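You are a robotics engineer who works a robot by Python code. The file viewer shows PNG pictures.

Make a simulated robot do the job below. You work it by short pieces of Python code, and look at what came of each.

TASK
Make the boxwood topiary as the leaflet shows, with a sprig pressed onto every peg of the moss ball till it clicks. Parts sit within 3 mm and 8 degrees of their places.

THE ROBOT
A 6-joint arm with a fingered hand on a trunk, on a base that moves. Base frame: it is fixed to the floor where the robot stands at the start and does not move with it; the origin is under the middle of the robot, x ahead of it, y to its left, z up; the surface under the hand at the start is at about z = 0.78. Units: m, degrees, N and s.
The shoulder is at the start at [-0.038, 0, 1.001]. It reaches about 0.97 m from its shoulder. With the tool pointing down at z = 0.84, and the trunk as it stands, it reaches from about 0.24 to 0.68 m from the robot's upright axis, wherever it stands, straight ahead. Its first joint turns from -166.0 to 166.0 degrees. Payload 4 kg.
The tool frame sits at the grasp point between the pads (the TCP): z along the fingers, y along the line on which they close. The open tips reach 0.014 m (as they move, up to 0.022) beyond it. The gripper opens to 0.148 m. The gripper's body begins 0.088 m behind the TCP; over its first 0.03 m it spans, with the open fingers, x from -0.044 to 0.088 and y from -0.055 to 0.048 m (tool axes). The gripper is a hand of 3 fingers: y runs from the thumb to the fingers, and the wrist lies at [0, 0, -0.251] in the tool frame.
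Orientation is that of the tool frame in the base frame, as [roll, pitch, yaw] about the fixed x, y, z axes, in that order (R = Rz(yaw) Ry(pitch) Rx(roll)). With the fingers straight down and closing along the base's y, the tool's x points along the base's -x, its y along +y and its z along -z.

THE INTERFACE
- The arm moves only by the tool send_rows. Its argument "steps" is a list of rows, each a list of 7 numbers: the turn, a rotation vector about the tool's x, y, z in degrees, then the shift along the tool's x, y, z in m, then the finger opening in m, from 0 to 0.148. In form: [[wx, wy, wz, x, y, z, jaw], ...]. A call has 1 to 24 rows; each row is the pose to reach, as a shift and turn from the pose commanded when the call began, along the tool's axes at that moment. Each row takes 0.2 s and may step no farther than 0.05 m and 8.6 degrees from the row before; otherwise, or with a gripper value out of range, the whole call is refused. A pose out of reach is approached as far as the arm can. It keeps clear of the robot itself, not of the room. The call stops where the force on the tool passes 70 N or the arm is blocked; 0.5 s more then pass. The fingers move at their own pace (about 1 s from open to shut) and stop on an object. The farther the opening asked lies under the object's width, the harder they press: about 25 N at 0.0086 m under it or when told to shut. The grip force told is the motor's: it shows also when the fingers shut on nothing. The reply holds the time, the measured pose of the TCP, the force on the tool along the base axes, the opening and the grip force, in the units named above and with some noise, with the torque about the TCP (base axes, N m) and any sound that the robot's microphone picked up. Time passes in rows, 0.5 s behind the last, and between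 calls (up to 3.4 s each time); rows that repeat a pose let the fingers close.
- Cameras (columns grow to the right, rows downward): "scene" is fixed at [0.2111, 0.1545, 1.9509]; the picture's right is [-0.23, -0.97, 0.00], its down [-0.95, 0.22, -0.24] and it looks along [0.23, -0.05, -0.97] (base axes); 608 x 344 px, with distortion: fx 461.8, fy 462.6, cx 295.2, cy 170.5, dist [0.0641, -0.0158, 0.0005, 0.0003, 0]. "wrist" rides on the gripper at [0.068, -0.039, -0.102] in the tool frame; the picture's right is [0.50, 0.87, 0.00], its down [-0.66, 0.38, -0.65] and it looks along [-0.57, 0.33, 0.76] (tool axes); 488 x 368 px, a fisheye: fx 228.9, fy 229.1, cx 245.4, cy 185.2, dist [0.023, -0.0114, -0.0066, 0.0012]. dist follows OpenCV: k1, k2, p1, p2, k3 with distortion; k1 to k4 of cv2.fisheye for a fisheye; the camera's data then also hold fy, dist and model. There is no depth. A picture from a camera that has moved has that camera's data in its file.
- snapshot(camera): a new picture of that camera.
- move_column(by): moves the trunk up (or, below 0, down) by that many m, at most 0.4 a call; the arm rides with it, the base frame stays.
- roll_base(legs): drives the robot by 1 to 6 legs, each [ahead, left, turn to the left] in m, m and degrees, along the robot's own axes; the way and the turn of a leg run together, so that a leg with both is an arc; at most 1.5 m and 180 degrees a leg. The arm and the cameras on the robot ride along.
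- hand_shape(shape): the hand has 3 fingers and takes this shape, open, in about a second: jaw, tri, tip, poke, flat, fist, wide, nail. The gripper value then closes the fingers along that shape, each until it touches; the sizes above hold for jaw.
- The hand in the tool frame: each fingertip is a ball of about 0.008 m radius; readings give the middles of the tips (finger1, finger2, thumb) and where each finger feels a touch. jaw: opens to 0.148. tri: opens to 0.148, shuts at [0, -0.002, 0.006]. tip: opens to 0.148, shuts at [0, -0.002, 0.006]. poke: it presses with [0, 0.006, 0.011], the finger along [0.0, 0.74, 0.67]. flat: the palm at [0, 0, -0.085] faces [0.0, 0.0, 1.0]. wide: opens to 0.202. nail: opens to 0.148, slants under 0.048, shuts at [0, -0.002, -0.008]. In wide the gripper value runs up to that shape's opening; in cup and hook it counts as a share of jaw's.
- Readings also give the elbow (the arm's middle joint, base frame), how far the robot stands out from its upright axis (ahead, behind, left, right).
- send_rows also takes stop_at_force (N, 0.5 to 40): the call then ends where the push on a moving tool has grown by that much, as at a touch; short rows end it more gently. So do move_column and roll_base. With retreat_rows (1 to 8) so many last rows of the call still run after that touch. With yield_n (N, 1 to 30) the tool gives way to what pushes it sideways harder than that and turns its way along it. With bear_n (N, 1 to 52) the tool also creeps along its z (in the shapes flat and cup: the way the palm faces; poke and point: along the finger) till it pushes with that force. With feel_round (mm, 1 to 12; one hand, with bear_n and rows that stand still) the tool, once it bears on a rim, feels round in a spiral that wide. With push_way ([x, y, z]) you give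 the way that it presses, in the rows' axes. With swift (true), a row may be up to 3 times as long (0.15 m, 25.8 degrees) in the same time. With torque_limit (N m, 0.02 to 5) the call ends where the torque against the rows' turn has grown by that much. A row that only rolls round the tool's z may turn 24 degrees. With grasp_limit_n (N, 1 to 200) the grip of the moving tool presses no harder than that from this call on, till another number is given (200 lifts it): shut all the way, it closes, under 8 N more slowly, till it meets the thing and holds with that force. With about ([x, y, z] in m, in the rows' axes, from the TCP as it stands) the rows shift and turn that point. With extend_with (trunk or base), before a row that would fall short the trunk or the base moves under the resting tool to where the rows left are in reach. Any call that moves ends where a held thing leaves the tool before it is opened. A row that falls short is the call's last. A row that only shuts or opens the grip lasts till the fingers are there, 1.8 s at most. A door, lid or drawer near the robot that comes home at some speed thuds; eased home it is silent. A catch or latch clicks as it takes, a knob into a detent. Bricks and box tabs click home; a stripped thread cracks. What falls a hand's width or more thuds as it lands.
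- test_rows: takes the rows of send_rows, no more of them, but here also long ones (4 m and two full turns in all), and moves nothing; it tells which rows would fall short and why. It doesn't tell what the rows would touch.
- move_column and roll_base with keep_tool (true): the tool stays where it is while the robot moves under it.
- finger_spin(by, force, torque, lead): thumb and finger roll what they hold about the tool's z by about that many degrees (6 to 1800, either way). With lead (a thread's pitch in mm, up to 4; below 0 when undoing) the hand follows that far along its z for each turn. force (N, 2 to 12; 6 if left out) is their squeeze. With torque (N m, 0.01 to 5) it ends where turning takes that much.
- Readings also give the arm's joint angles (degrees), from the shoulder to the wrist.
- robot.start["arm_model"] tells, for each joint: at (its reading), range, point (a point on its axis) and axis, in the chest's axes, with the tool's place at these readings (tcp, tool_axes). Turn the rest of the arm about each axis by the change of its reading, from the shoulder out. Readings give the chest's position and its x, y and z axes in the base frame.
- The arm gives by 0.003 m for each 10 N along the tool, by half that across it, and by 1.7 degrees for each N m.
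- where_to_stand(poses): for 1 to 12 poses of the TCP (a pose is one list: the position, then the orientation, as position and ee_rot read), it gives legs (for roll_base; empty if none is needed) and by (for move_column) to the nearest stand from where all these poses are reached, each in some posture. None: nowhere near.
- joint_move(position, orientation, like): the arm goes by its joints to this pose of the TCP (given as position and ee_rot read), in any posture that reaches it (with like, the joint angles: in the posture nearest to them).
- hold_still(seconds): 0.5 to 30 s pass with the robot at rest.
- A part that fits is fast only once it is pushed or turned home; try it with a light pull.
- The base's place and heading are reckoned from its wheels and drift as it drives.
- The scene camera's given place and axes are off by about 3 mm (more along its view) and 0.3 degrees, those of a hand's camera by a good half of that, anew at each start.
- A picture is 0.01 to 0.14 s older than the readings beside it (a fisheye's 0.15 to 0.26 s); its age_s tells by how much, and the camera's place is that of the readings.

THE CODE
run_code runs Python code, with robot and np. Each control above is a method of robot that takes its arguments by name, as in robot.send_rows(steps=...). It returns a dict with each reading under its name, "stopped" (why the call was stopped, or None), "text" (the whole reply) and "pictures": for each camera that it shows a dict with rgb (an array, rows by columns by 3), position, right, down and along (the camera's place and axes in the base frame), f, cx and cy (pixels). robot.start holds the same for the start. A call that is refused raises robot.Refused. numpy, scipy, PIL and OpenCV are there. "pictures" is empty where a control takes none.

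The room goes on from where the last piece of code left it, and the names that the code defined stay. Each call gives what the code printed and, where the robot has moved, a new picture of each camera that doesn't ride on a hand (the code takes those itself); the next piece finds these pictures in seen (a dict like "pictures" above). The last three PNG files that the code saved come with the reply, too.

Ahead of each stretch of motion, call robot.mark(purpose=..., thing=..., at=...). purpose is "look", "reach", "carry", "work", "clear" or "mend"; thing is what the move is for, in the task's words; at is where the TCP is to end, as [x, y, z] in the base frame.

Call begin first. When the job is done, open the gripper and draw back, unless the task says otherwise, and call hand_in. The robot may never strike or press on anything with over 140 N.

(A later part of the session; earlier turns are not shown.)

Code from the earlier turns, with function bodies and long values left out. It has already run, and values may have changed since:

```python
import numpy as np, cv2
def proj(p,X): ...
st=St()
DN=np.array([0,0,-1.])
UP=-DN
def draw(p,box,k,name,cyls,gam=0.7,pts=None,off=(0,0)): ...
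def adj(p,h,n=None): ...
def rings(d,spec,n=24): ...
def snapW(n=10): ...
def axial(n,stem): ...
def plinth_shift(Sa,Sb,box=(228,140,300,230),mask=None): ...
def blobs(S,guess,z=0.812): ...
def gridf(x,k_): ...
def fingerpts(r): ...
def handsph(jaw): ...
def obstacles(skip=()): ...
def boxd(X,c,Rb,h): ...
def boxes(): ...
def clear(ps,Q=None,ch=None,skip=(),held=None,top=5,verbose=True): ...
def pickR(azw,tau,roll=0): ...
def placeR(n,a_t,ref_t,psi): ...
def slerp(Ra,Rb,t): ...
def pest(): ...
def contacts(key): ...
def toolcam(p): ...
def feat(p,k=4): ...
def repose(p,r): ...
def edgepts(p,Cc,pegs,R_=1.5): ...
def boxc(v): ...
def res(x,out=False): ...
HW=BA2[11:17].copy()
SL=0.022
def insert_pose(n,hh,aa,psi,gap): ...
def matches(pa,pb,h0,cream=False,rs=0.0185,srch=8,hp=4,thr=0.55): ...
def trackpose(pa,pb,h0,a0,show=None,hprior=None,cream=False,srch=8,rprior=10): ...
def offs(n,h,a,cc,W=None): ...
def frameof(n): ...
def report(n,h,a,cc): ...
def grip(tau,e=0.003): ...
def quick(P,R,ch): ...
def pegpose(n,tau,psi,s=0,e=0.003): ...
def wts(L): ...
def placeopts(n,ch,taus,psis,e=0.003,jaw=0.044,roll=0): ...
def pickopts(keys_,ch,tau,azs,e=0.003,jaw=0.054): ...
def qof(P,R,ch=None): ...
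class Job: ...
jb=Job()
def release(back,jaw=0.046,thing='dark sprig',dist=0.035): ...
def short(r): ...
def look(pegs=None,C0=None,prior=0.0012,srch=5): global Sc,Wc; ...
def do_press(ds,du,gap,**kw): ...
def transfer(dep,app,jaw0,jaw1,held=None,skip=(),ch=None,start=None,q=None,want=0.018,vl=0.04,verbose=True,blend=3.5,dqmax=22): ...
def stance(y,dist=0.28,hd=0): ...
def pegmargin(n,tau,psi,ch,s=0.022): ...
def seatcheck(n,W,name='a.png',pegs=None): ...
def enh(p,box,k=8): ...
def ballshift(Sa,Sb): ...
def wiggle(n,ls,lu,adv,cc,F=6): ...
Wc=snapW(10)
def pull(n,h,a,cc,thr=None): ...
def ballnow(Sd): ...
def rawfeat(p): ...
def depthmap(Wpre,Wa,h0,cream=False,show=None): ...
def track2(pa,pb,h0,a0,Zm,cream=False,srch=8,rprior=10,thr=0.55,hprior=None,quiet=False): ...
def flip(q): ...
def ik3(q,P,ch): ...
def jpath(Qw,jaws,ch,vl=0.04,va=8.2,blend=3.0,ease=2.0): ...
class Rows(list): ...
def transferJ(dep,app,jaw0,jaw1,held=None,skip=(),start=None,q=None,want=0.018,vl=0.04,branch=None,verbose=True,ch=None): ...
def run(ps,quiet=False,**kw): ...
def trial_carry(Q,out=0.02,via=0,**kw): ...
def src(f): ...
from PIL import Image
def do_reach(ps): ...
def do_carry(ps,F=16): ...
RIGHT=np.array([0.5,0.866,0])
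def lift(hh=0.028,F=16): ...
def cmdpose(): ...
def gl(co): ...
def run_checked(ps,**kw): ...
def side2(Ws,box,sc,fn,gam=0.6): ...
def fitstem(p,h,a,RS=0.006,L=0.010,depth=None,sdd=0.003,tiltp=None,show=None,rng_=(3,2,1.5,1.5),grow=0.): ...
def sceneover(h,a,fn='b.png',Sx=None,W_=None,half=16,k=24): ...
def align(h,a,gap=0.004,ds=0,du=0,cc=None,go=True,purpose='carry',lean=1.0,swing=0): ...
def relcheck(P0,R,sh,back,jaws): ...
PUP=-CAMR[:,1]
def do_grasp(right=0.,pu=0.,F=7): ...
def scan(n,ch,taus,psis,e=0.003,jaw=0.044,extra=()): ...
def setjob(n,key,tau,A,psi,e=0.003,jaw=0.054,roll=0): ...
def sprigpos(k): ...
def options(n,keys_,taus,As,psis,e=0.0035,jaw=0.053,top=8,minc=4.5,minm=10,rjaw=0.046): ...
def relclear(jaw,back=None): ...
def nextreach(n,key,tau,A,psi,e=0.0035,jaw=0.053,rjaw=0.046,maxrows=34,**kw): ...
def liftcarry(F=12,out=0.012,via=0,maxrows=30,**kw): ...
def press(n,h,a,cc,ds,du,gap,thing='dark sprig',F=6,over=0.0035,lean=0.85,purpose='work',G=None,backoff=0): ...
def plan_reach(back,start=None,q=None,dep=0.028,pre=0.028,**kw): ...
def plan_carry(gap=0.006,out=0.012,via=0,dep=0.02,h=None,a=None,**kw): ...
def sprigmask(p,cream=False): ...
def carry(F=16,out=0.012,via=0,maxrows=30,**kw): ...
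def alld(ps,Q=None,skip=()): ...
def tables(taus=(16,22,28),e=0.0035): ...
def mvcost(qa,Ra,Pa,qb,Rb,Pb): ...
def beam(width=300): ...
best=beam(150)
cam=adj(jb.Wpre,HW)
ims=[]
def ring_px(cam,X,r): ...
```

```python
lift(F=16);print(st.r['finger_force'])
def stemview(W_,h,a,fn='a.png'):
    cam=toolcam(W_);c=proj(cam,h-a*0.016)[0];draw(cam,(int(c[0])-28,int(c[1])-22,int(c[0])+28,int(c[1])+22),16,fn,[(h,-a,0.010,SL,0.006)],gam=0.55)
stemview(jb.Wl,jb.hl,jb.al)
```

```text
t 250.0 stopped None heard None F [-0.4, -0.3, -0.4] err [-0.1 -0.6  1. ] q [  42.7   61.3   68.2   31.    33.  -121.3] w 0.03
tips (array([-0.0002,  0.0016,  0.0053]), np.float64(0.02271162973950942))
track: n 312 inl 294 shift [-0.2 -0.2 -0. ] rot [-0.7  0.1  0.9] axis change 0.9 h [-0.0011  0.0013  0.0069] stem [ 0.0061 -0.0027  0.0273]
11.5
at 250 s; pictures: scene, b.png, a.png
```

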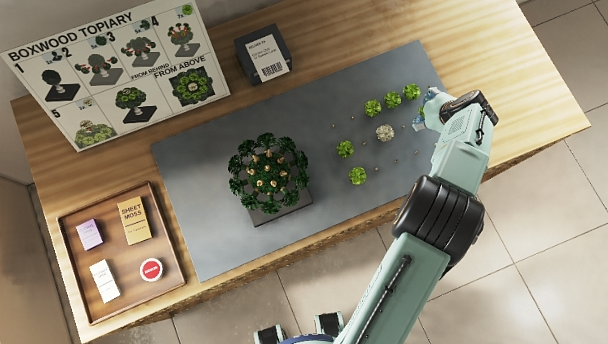

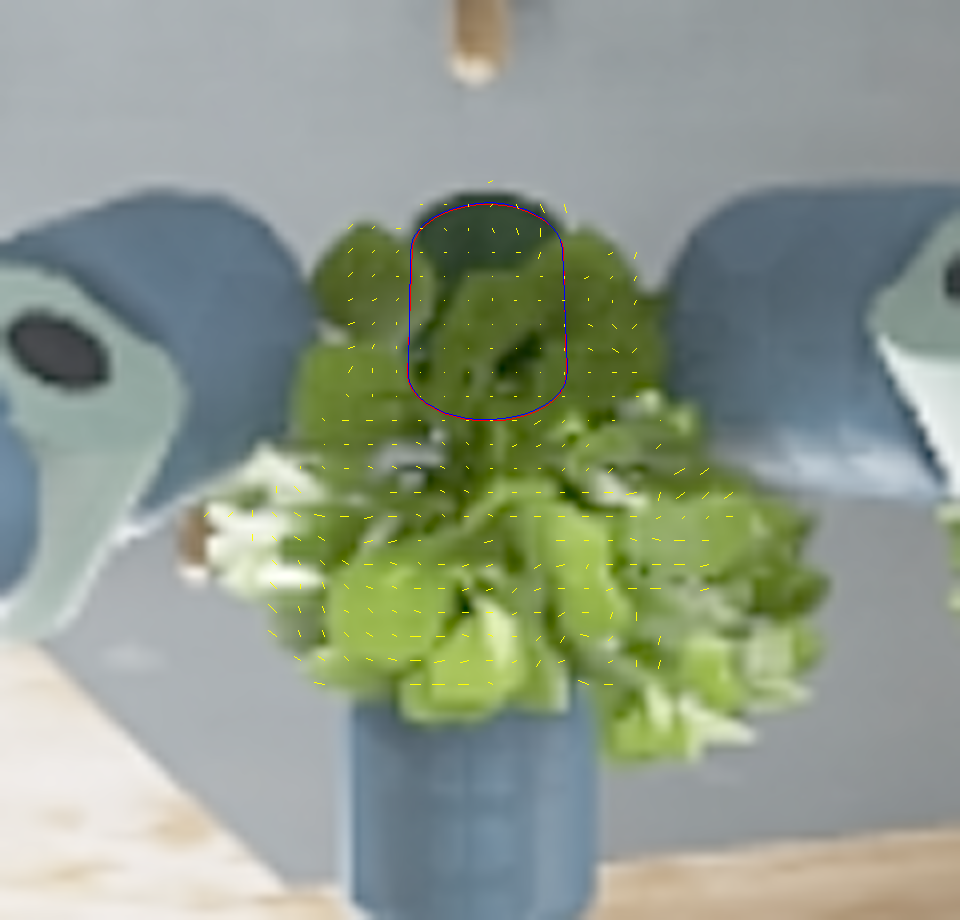

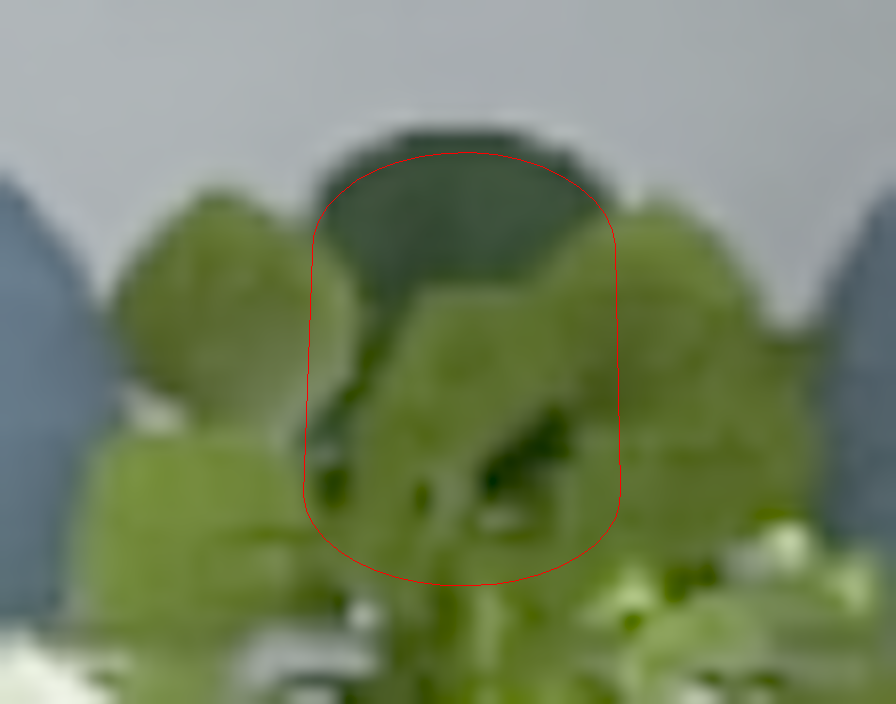

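```python
def fixpose(right=0,pu=0,rot=0):
    """shift the stem end in the picture (mm); rot: share of it that is a turn about the sprig's centre"""
    s=(RIGHT*right+PUP*pu)*1e-3;E=jb.hl-jb.al*SL+s;a=jb.al-rot*s/SL;a/=np.linalg.norm(a);jb.Wb=jb.Wl;jb.h1,jb.a1=E+a*SL,a
fixpose(0,0.8,0.5)
carry(via=UP*0.01,out=0.012)
```

```text
bow (0.025, 0.025, 1.7, 1) mid clearance 20 rows [21] margins [122.  58.  17. 122.  81.  23.] end [ -15.   10.  130.  -42.   29. -148.]
clear mm: [('U0', 20.2, 'row16/s43'), ('U1', 23.9, 'row15/s43'), ('sL3', 27.7, 'row13/s43'), ('ball', 28.0, 'row20/s44')]
cuts [23]
  q [ -14.   11.  130.  -43.   28. -147.] err [ 0.6 -0.7  0.4] 0.1 None None
t 255.1 stopped None heard None F [-0.5, -0.3, -0.4] err [ 0.6 -0.7  0.4] q [ -13.8   11.3  130.   -43.2   27.6 -147.2] w 0.0307
ball [0.4661 0.1589 0.9423] d mm [ 0.6  0.2 -0.9] sd [0.06 0.05 0.36] n 235 ['T', 'U0', 'U1', 'U2', 'U3', 'U4', 'U5', 'U6'] rms px 0.58 grow 0.27 dyaw 0.0
tips (array([-0.0008,  0.0019,  0.0056]), np.float64(0.023104201786139106))
track: n 157 inl 90 shift [-0.1  0.8 -0.3] rot [ 0.2 -0.5 -0.6] axis change 0.7 h [-0.0008  0.0018  0.0071] stem [ 0.0063 -0.0023  0.0276]
at grasp: gap 6.5 side 0.7 up 1.5 | lean side -0.0 up -0.0
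tracked:  gap 7.0 side 1.1 up 1.1 | lean side 0.6 up 0.4
tracked vs model ball: gap 6.1 side 0.6 up 0.7 | lean side 0.6 up 0.4
picture right = side 1.00 up -0.00 ; toward camera = side 0.00 up 1.00
grip 11.1
at 255 s; pictures: scene, a.png, b.png
```

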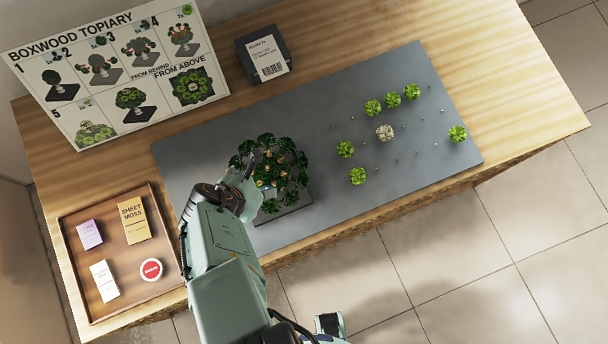

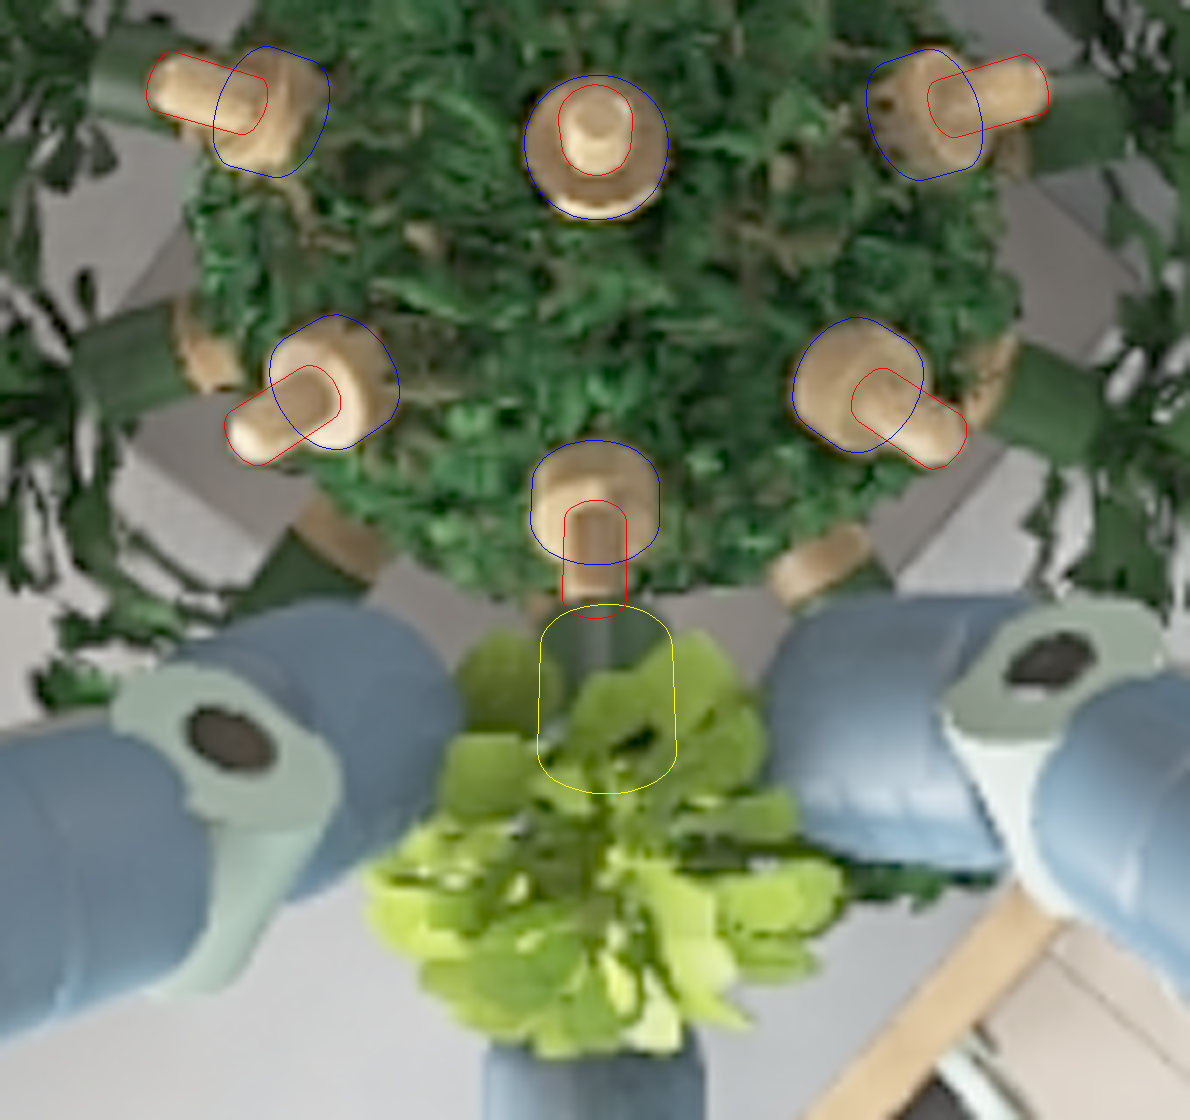

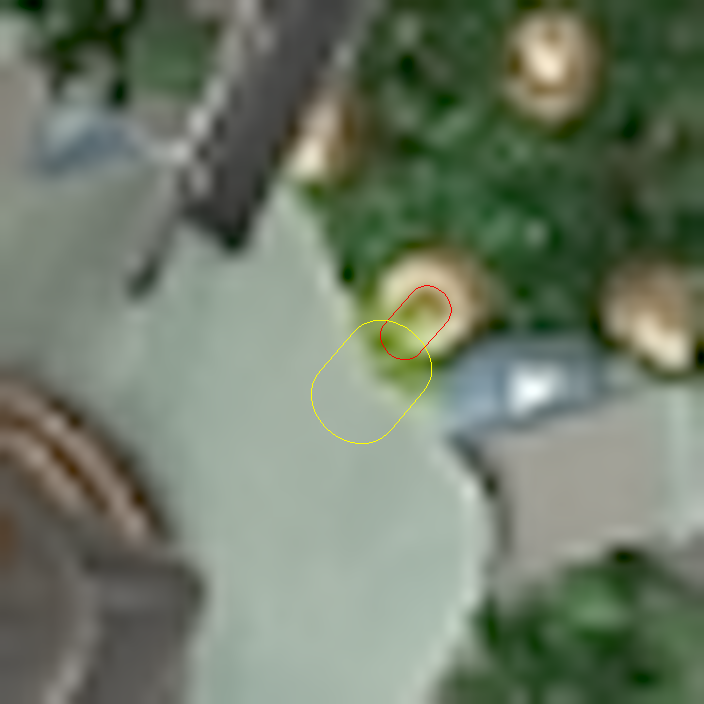

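```python
do_press(-1.0,-0.9,6.7,F=7,lean=0.6,over=0.005)
```

```text
press: turned 0.4 tips [[0.0196, 0.0127, 0.0063], [-0.0217, 0.0117, 0.0054], [0.0003, -0.0199, 0.005]] grip 15.8 ['stopped in row 12'] 12
  seat gap 1.7 side 0.7 up 0.2 | F out 2.9 side 0.8 up 1.7 | heard snap | stopped True
pull: moved 0.7 mm ['stopped in row 5']
  seat gap 2.4 side 0.3 up -0.2 | F out -1.0 side 1.9 up 2.9 | heard None | stopped True
HOME ['L3', 'L4', 'L2', 'L1', 'L0', 'L6', 'L5', 'L7', 'L8', 'L9', 'U6']
plinth corners px [None, (0.8, -1.14, 0.946), (0.18, -2.59, 0.381), (-0.15, -0.66, 0.981)]
at 259 s; pictures: scene, a.png, b.png
```

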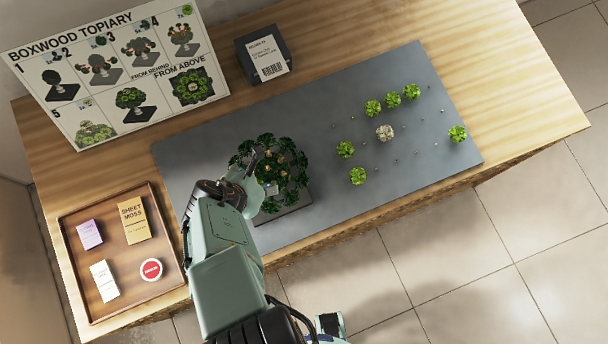

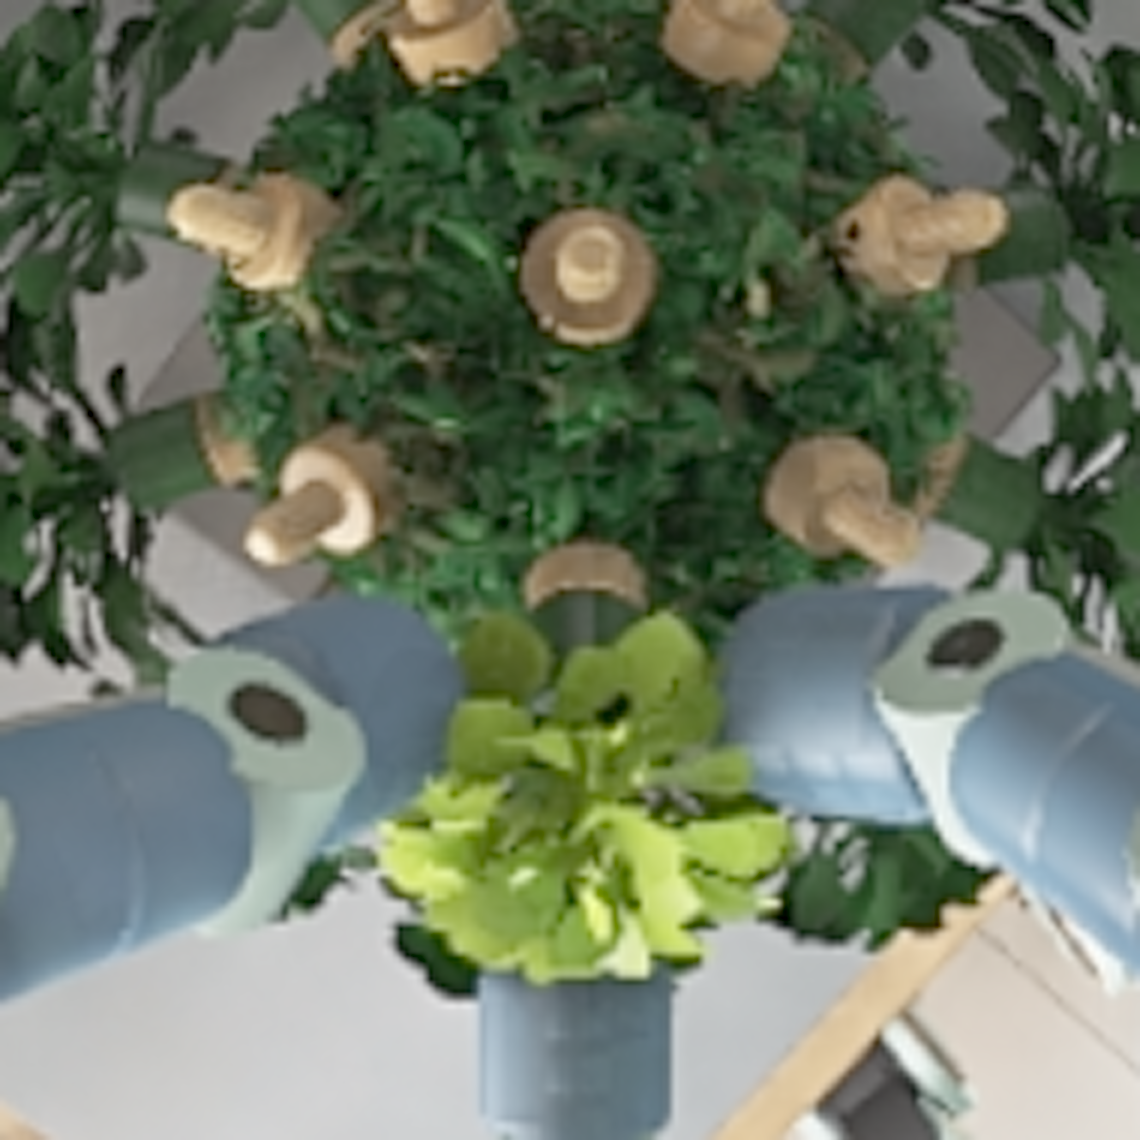

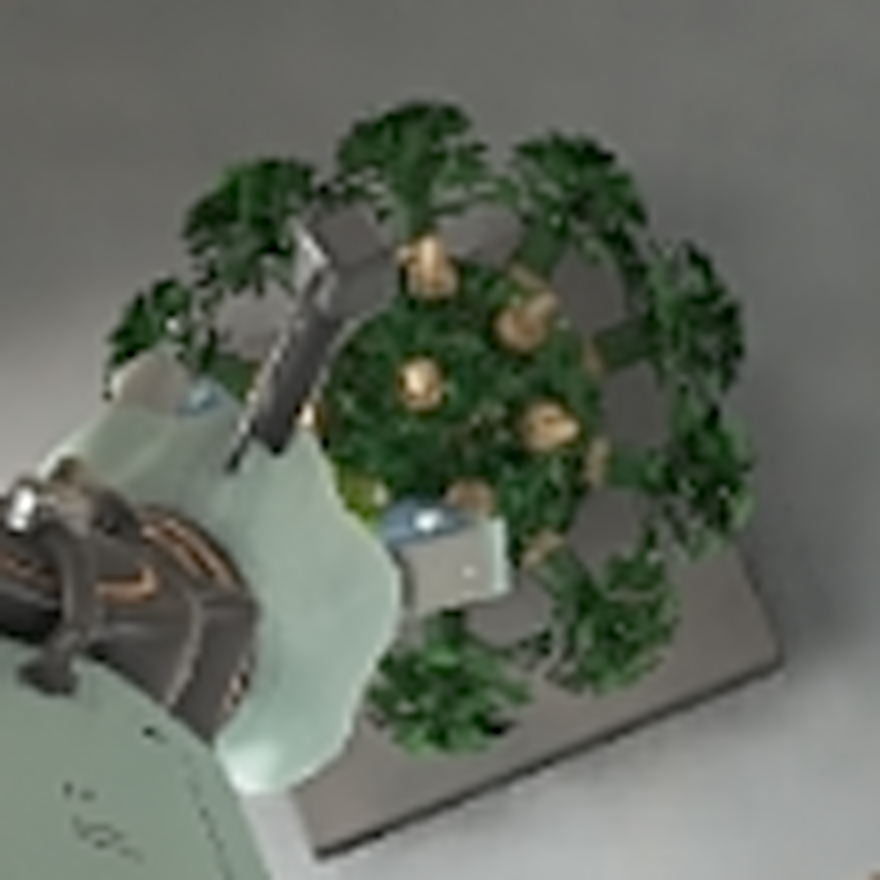

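```python
_obst0=obstacles
def obstacles(skip=()):
    O,N=_obst0(skip)
    for i,n in enumerate(N):
        if n.startswith('sU') or n=='sT' or n.startswith('('): O[i,3]=0.0183
    return O,N
def liftcarry(F=16,right=0,pu=0,**kw):
    lift(F=F);assert not st.r['stopped'] and 0.024<st.r['gripper_width']<0.042
    ch_=np.degrees(np.arccos(min(1,jb.al@jb.a1)));stemview(jb.Wl,jb.hl,jb.al,'c.png');assert ch_<3,ch_
    fixpose(right,pu,0.3);carry(F=F,**kw)
nextreach('U2',(0,5),22,100,-40,e=0.003,jaw=0.049,rjaw=0.043)
```

```text
release [[('sU6', 1.6), ('U5', 9.2)], [('sU6', 2.1), ('U5', 13.0)], [('sU6', 6.0), ('U5', 23.9)], [('sU6', 19.4), ('U5', 43.7)]]
q pick [ 40.  64.  68. -23.  30.  -2.] q place [14. 43. 77. 13. 83. 23.] clear mm: [('mat', 10.2, 'row0/s0'), ('(2, 4)', 76.9, 'row0/s8'), ('(1, 2)', 78.4, 'row0/s41')]
bow (0.025, 0.025, 0.6, 1) mid clearance 25 rows [16, 32] margins [124.  58.  17. 125.  82.  22.] end [ 40.  60.  72. -23.  30.  -1.]
clear mm: [('(0, 5)', 18.3, 'row31/s24'), ('sU6', 23.2, 'row2/s12'), ('mat', 36.2, 'row31/s0'), ('U0', 37.0, 'row5/s12')]
released None None [0.2, 0.7, -0.6] None
  q [ 19.  22. 116. -30.  32. -79.] err [-0.4 -0.4  0.3] 0.4 None None
  q [ 40.  60.  71. -22.  31.  -2.] err [ 1.2 -1.3  1.3] 0.4 None None
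t 268.4 stopped None heard None F [0.4, -1.1, 0.2] err [ 1.2 -1.3  1.3] q [ 39.8  60.1  70.8 -22.4  30.7  -1.5] w 0.0497
[[ 1.2594 -1.0869  2.1136]
 [ 0.4979 -1.5501  1.9246]
 [ 1.0822 -1.4444  0.4167]]
at 268 s; pictures: scene, c.png, b.png
```

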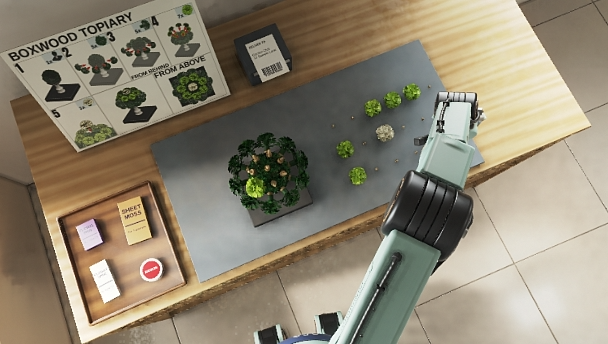

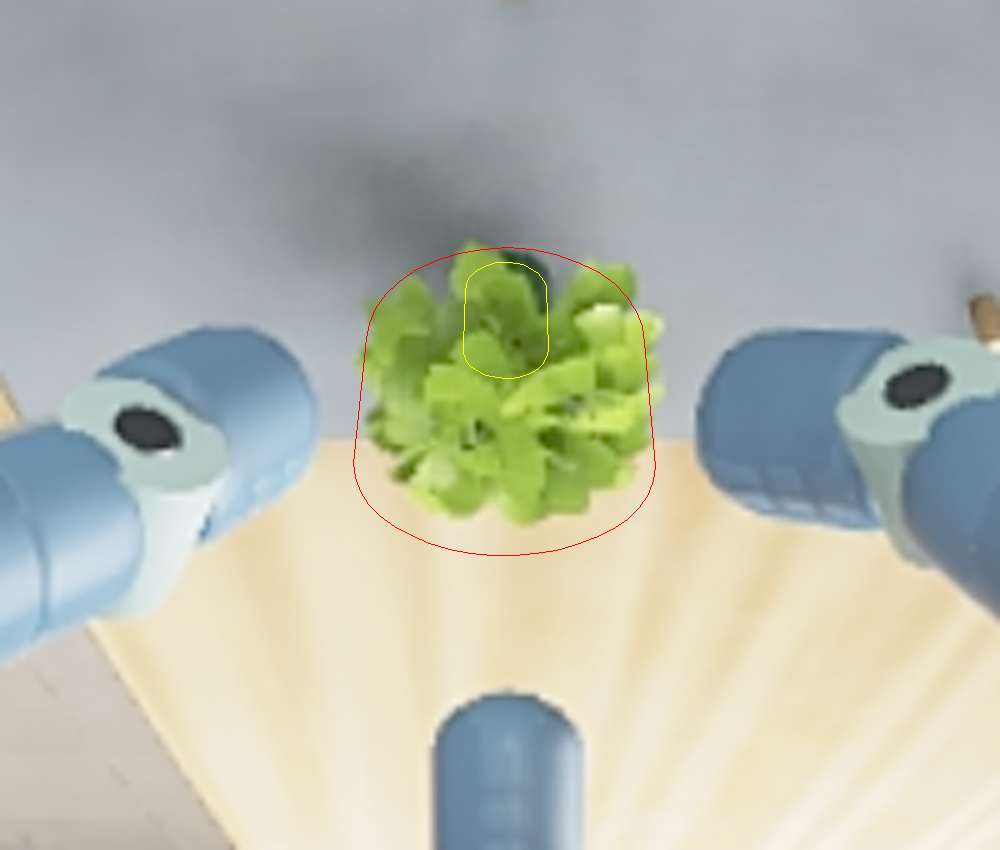

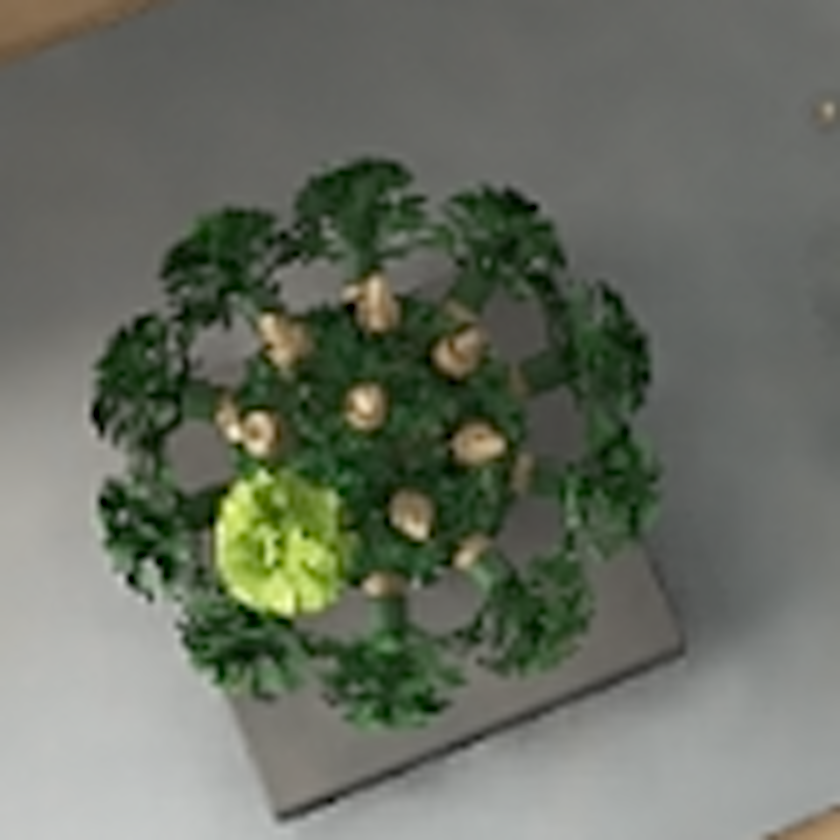

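```python
def grasplift(right,pu,F=16):
    do_grasp(right=right,pu=pu);assert 0.026<st.r['gripper_width']<0.042
    import shutil;shutil.copy('a.png','c.png')
    lift(F=F);print('grip',st.r['finger_force']);stemview(jb.Wl,jb.hl,jb.al,'a.png')
grasplift(0.5,1.2)
```

```text
t 269.8 stopped None heard None F [-0.1, 0.3, 0.1] err [-0.2 -0.9 -0.5] q [ 40.2  64.2  67.6 -22.8  29.7  -1.5] w 0.0497
off target [-1.   0.3 -1.9] None
t 271.2 stopped None heard None F [-0.4, 0.0, 0.6] err [ 0.1 -1.1  0.2] q [ 40.2  64.1  67.6 -22.8  29.7  -1.4] w 0.0327
tips [[0.0209, 0.0118, 0.0066], [-0.0214, 0.012, 0.0058], [0.0001, -0.0233, 0.0056]] circ (array([-0.0003,  0.0007,  0.006 ]), np.float64(0.023959160123417637)) h0 [0.0005 0.001  0.0079] grip 5.1
track: n 314 inl 271 shift [0.7 0.  0.3] rot [ 0.1 -0.3  0.1] axis change 0.3 h [0.0012 0.001  0.0083] stem [ 0.0083 -0.0031  0.0287]
t 272.4 stopped None heard None F [0.0, -0.1, -0.2] err [-0.3 -1.   0.9] q [ 40.4  60.9  69.1 -21.6  31.3  -2.9] w 0.033
tips (array([0.0001, 0.0003, 0.0051]), np.float64(0.02320787778457796))
track: n 336 inl 325 shift [-0.1  0.  -0. ] rot [-0.  -0.1  0.2] axis change 0.2 h [0.0011 0.001  0.0083] stem [ 0.0082 -0.003   0.0287]
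grip 10.9
at 272 s; pictures: scene, c.png, b.png, a.png
```

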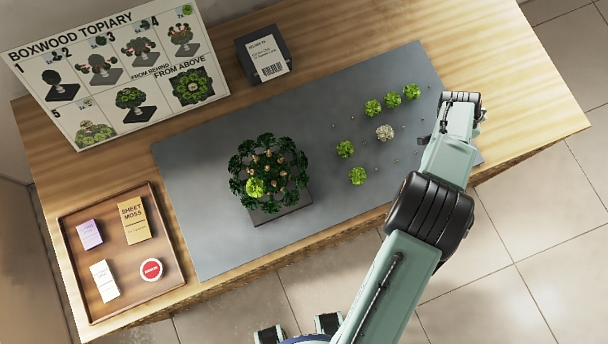

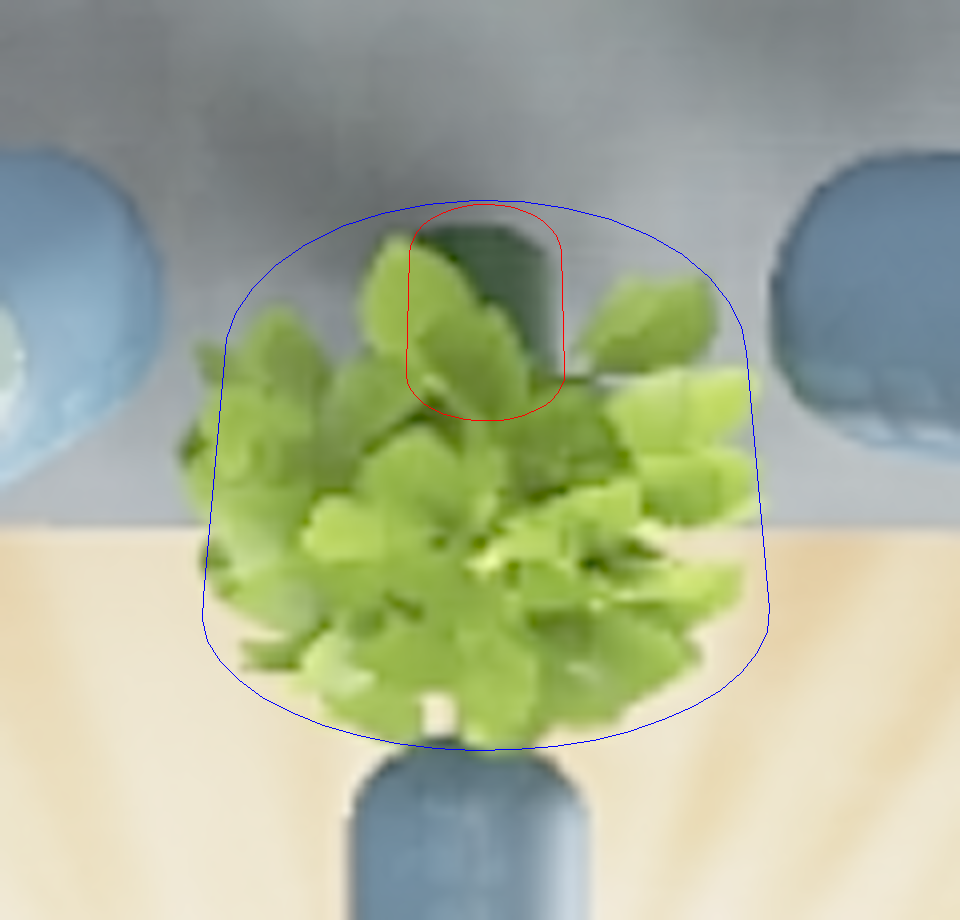

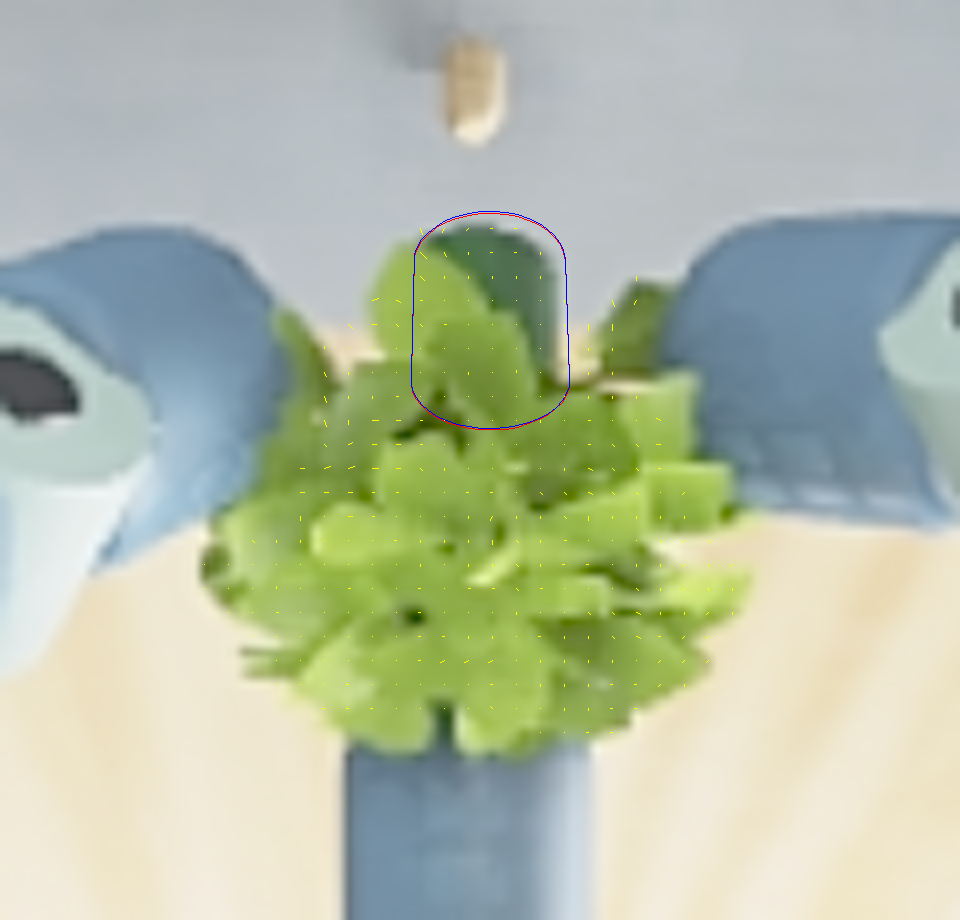

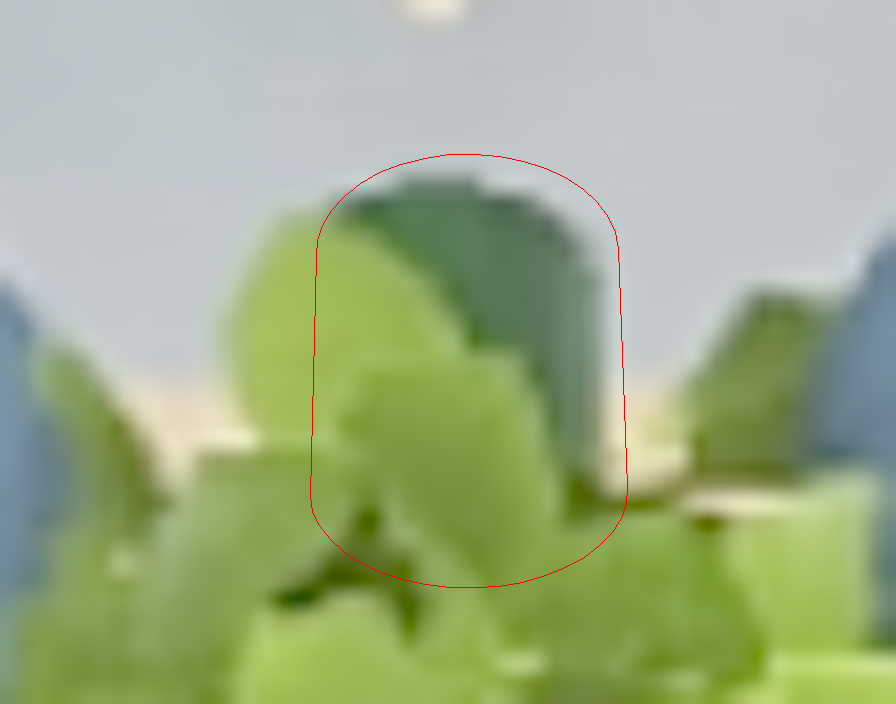

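```python
def fixpose(right=0,pu=0,rot=0,ax=0.6):
    """shift the stem end in the picture (mm); ax: share of the up/down shift taken along the sprig's axis"""
    s=(RIGHT*right+PUP*pu*(1-ax))*1e-3+jb.al*pu*ax*1e-3/(jb.al@PUP);E=jb.hl-jb.al*SL+s;a=jb.al-rot*s/SL;a/=np.linalg.norm(a);jb.Wb=jb.Wl;jb.h1,jb.a1=E+a*SL,a;print('h',jb.h1)
fixpose(-1.0,-1.3)
carry(via=UP*0.0,out=0.012)
```

```text
h [0.     0.0005 0.0071]
bow (0, 0, 1, 1) mid clearance 31 rows [15] margins [124.  58.  68. 143.  28. 149.] end [15. 44. 73. 13. 87. 23.]
clear mm: [('ball', 28.0, 'row14/s44'), ('sL4', 30.6, 'row12/s44'), ('mat', 33.0, 'row0/s44'), ('sL5', 35.6, 'row14/s43')]
cuts [17]
  q [15. 44. 74. 13. 86. 23.] err [-0.2 -2.3 -0.7] 0.3 None None
t 276.1 stopped None heard None F [-0.2, 0.0, -0.5] err [-0.2 -2.3 -0.7] q [14.7 43.6 74.5 12.9 85.6 22.7] w 0.0329
ball [0.4635 0.16   0.9416] d mm [-1.9  1.3 -1.6] sd [0.19 0.06 0.36] n 214 ['T', 'U1', 'U2', 'U3', 'U4', 'U5'] rms px 0.42 grow 0.38 dyaw -0.0
tips (array([0.0002, 0.0011, 0.0047]), np.float64(0.022709671079534404))
track: n 220 inl 188 shift [0.4 0.4 0.1] rot [-0.5  0.7 -0.3] axis change 0.8 h [0.0004 0.0009 0.0072] stem [ 0.0077 -0.0029  0.0276]
at grasp: gap 10.0 side -0.1 up -1.7 | lean side 0.1 up 0.2
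tracked:  gap 9.9 side 0.6 up -2.0 | lean side -0.6 up 0.4
tracked vs model ball: gap 7.4 side -0.7 up -1.8 | lean side -0.6 up 0.4
picture right = side 0.77 up -0.64 ; toward camera = side 0.65 up 0.76
grip 11.5
at 276 s; pictures: scene, a.png, b.png
```

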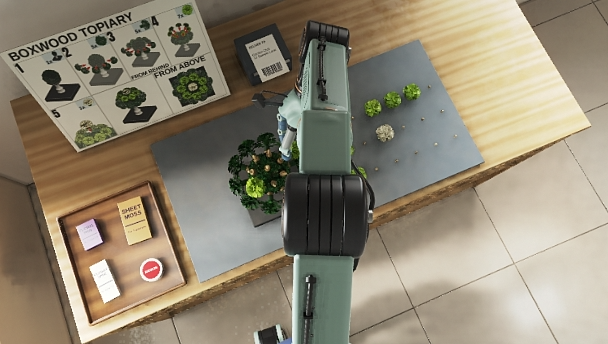

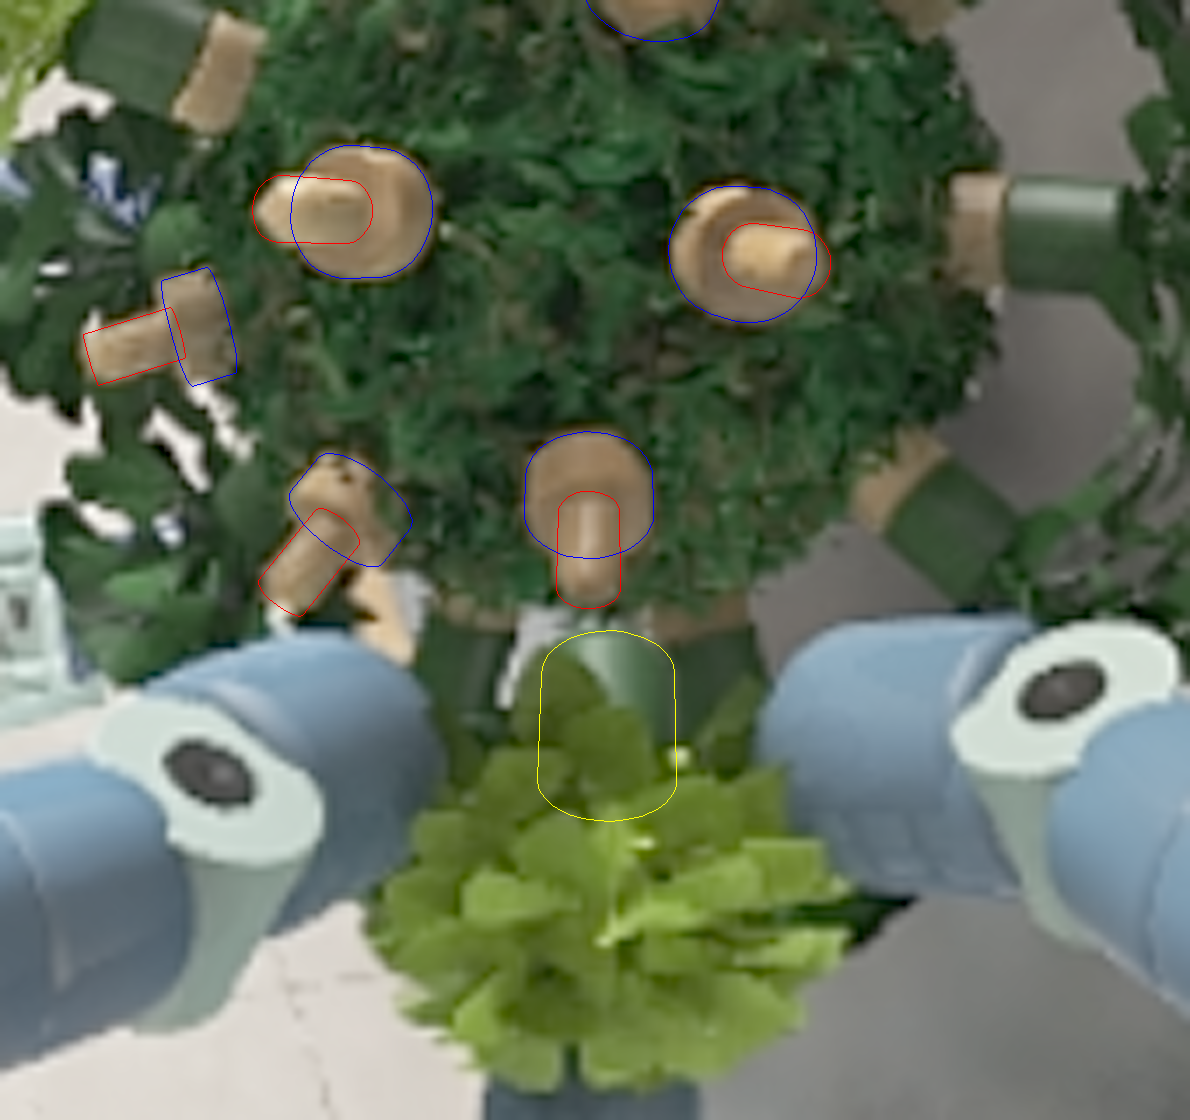

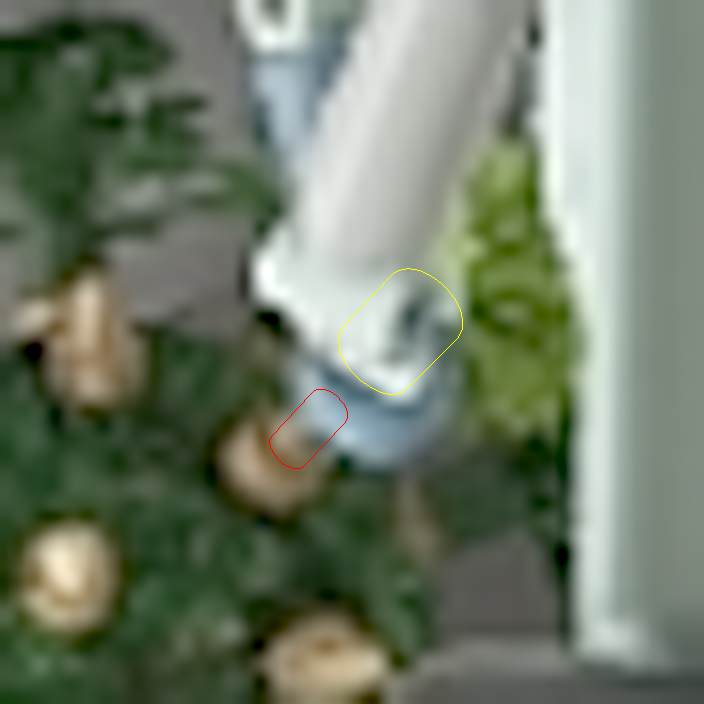

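```python
do_press(-0.3,1.8,9.3,F=7,lean=0.6,over=0.0055)
```

```text
press: turned 0.4 tips [[0.0202, 0.0118, 0.0044], [-0.0198, 0.0119, 0.0047], [0.0001, -0.0211, 0.0052]] grip 16.0 ['stopped in row 11'] 12
  seat gap 2.6 side 1.4 up 0.3 | F out 2.8 side -1.0 up -0.8 | heard snap | stopped True
pull: moved 1.0 mm ['stopped in row 8']
  seat gap 3.5 side 0.8 up 0.4 | F out 1.4 side 0.1 up -0.4 | heard pop | stopped True
NOT HOME ['L3', 'L4', 'L2', 'L1', 'L0', 'L6', 'L5', 'L7', 'L8', 'L9', 'U6']
plinth corners px [(-3.79, -4.44, 0.858), (0.34, -0.82, 0.965), (-0.38, 1.44, 0.474), None]
at 281 s; pictures: scene, a.png, b.png
```

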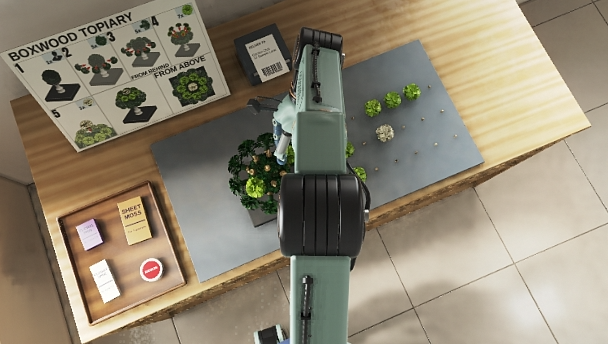

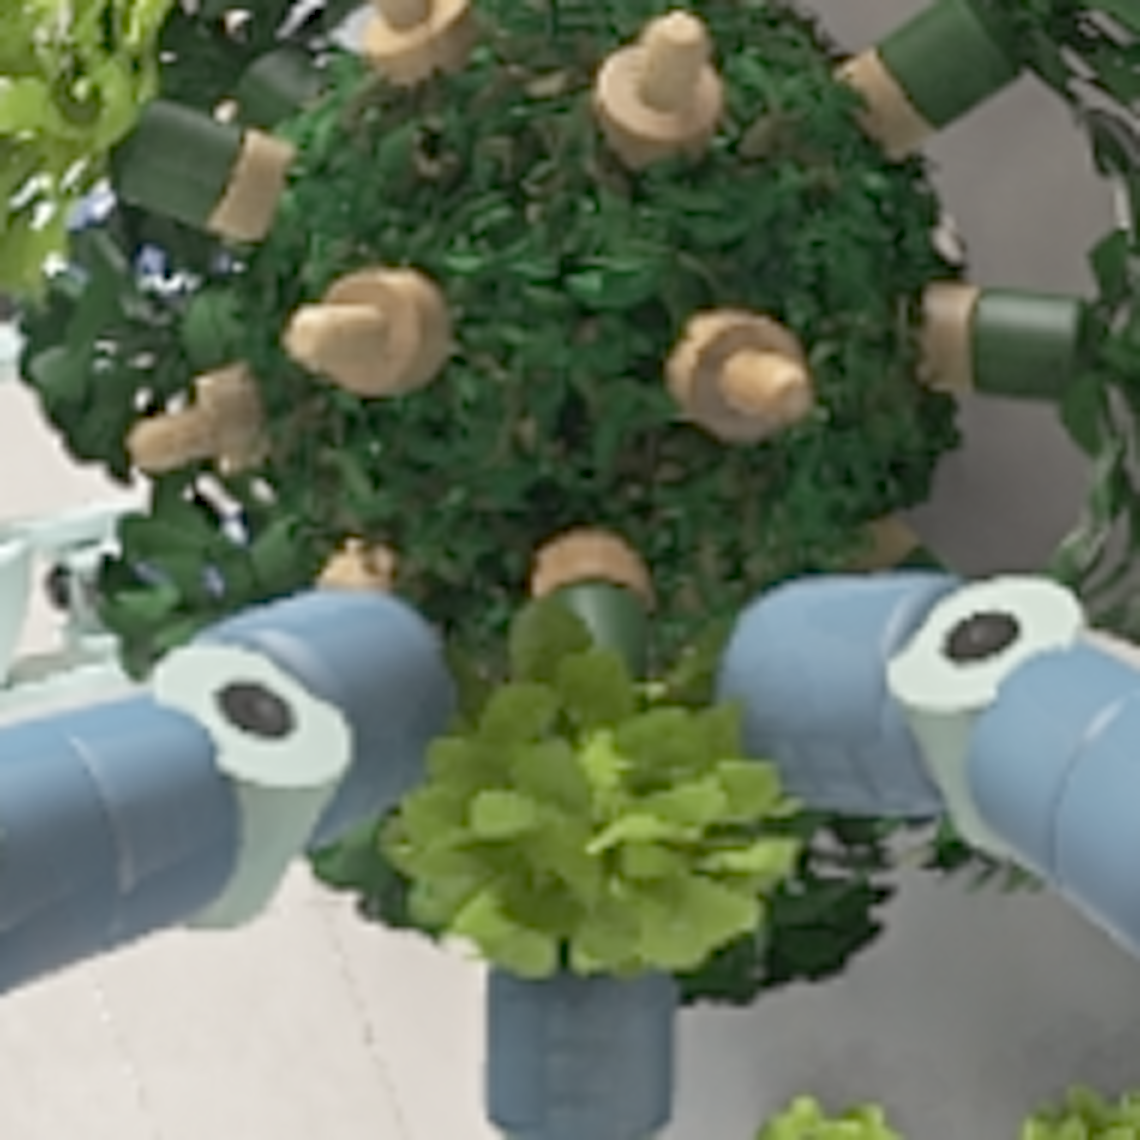

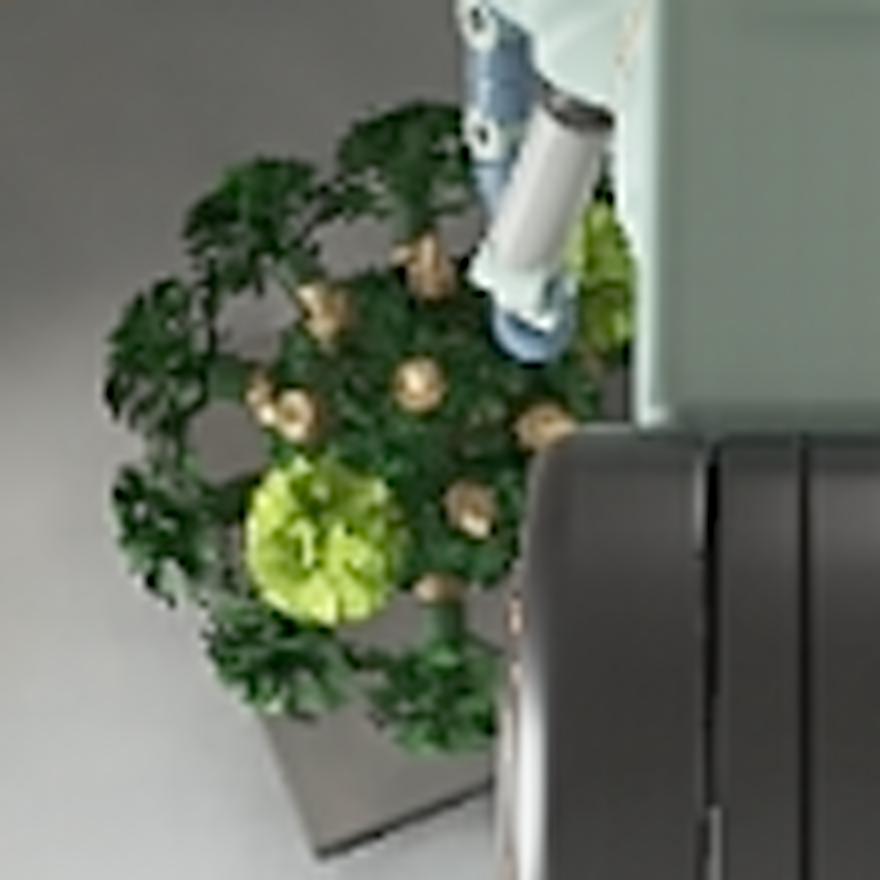

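```python
def pull(n,h,a,cc,thr=None):
    d=frameof(n)[0];P0=st.P.copy();R=st.R.copy();m0=pest();F0=max(0,np.array(st.r['ft_force'])@d)
    r=run([(P0+d*0.00035*i,R,0) for i in range(1,8)],stop_at_force=thr or float(np.clip(F0+0.4,1.5,3.6)),quiet=True)
    if r['stopped']: st.P=P0+d*((pest()-m0)@d);st.R=R
    print('pull: moved %.1f mm'%((pest()-m0)@d*1e3),[k for k in r if k.startswith('stopped in')]);report(n,h,a,cc)
    return not r.get('heard')
def drawclear(dist=0.011):
    d=frameof(jb.n)[0];P0=st.P.copy();R=st.R.copy();robot.mark(purpose='mend',thing=jb.thing,at=list(P0+d*dist))
    r=run([(P0+d*dist*t,R,0) for t in (0.2,0.6,1)],quiet=True);short(r)
    jb.Wb=Wc;jb.h1,jb.a1=jb.h2,jb.a2;look(C0=jb.Cw)
drawclear()
```

```text
t 281.8 stopped None heard None F [1.0, -0.1, 0.0] err [ 0.2 -2.6  0.1] q [14.4 43.6 75.  13.  85.4 23. ] w 0.0315
ball [0.466  0.1568 0.9443] d mm [ 2.5 -3.2  2.8] sd [0.18 0.06 0.36] n 193 ['T', 'U1', 'U2', 'U3', 'U4', 'U5'] rms px 0.49 grow 0.48 dyaw -0.0
tips (array([0.0001, 0.0008, 0.0055]), np.float64(0.022950121374967405))
track: n 327 inl 281 shift [0.3 0.3 0.1] rot [-0.6  0.1  0.1] axis change 0.6 h [0.0007 0.0012 0.0073] stem [ 0.008  -0.0024  0.0277]
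at grasp: gap 0.6 side -0.2 up 0.7 | lean side -0.3 up 0.1
tracked:  gap 0.5 side 0.3 up 0.2 | lean side -0.6 up 0.7
tracked vs model ball: gap 2.7 side 0.1 up -0.4 | lean side -0.6 up 0.7
picture right = side 0.76 up -0.64 ; toward camera = side 0.65 up 0.76
at 282 s; pictures: scene, a.png, b.png
```

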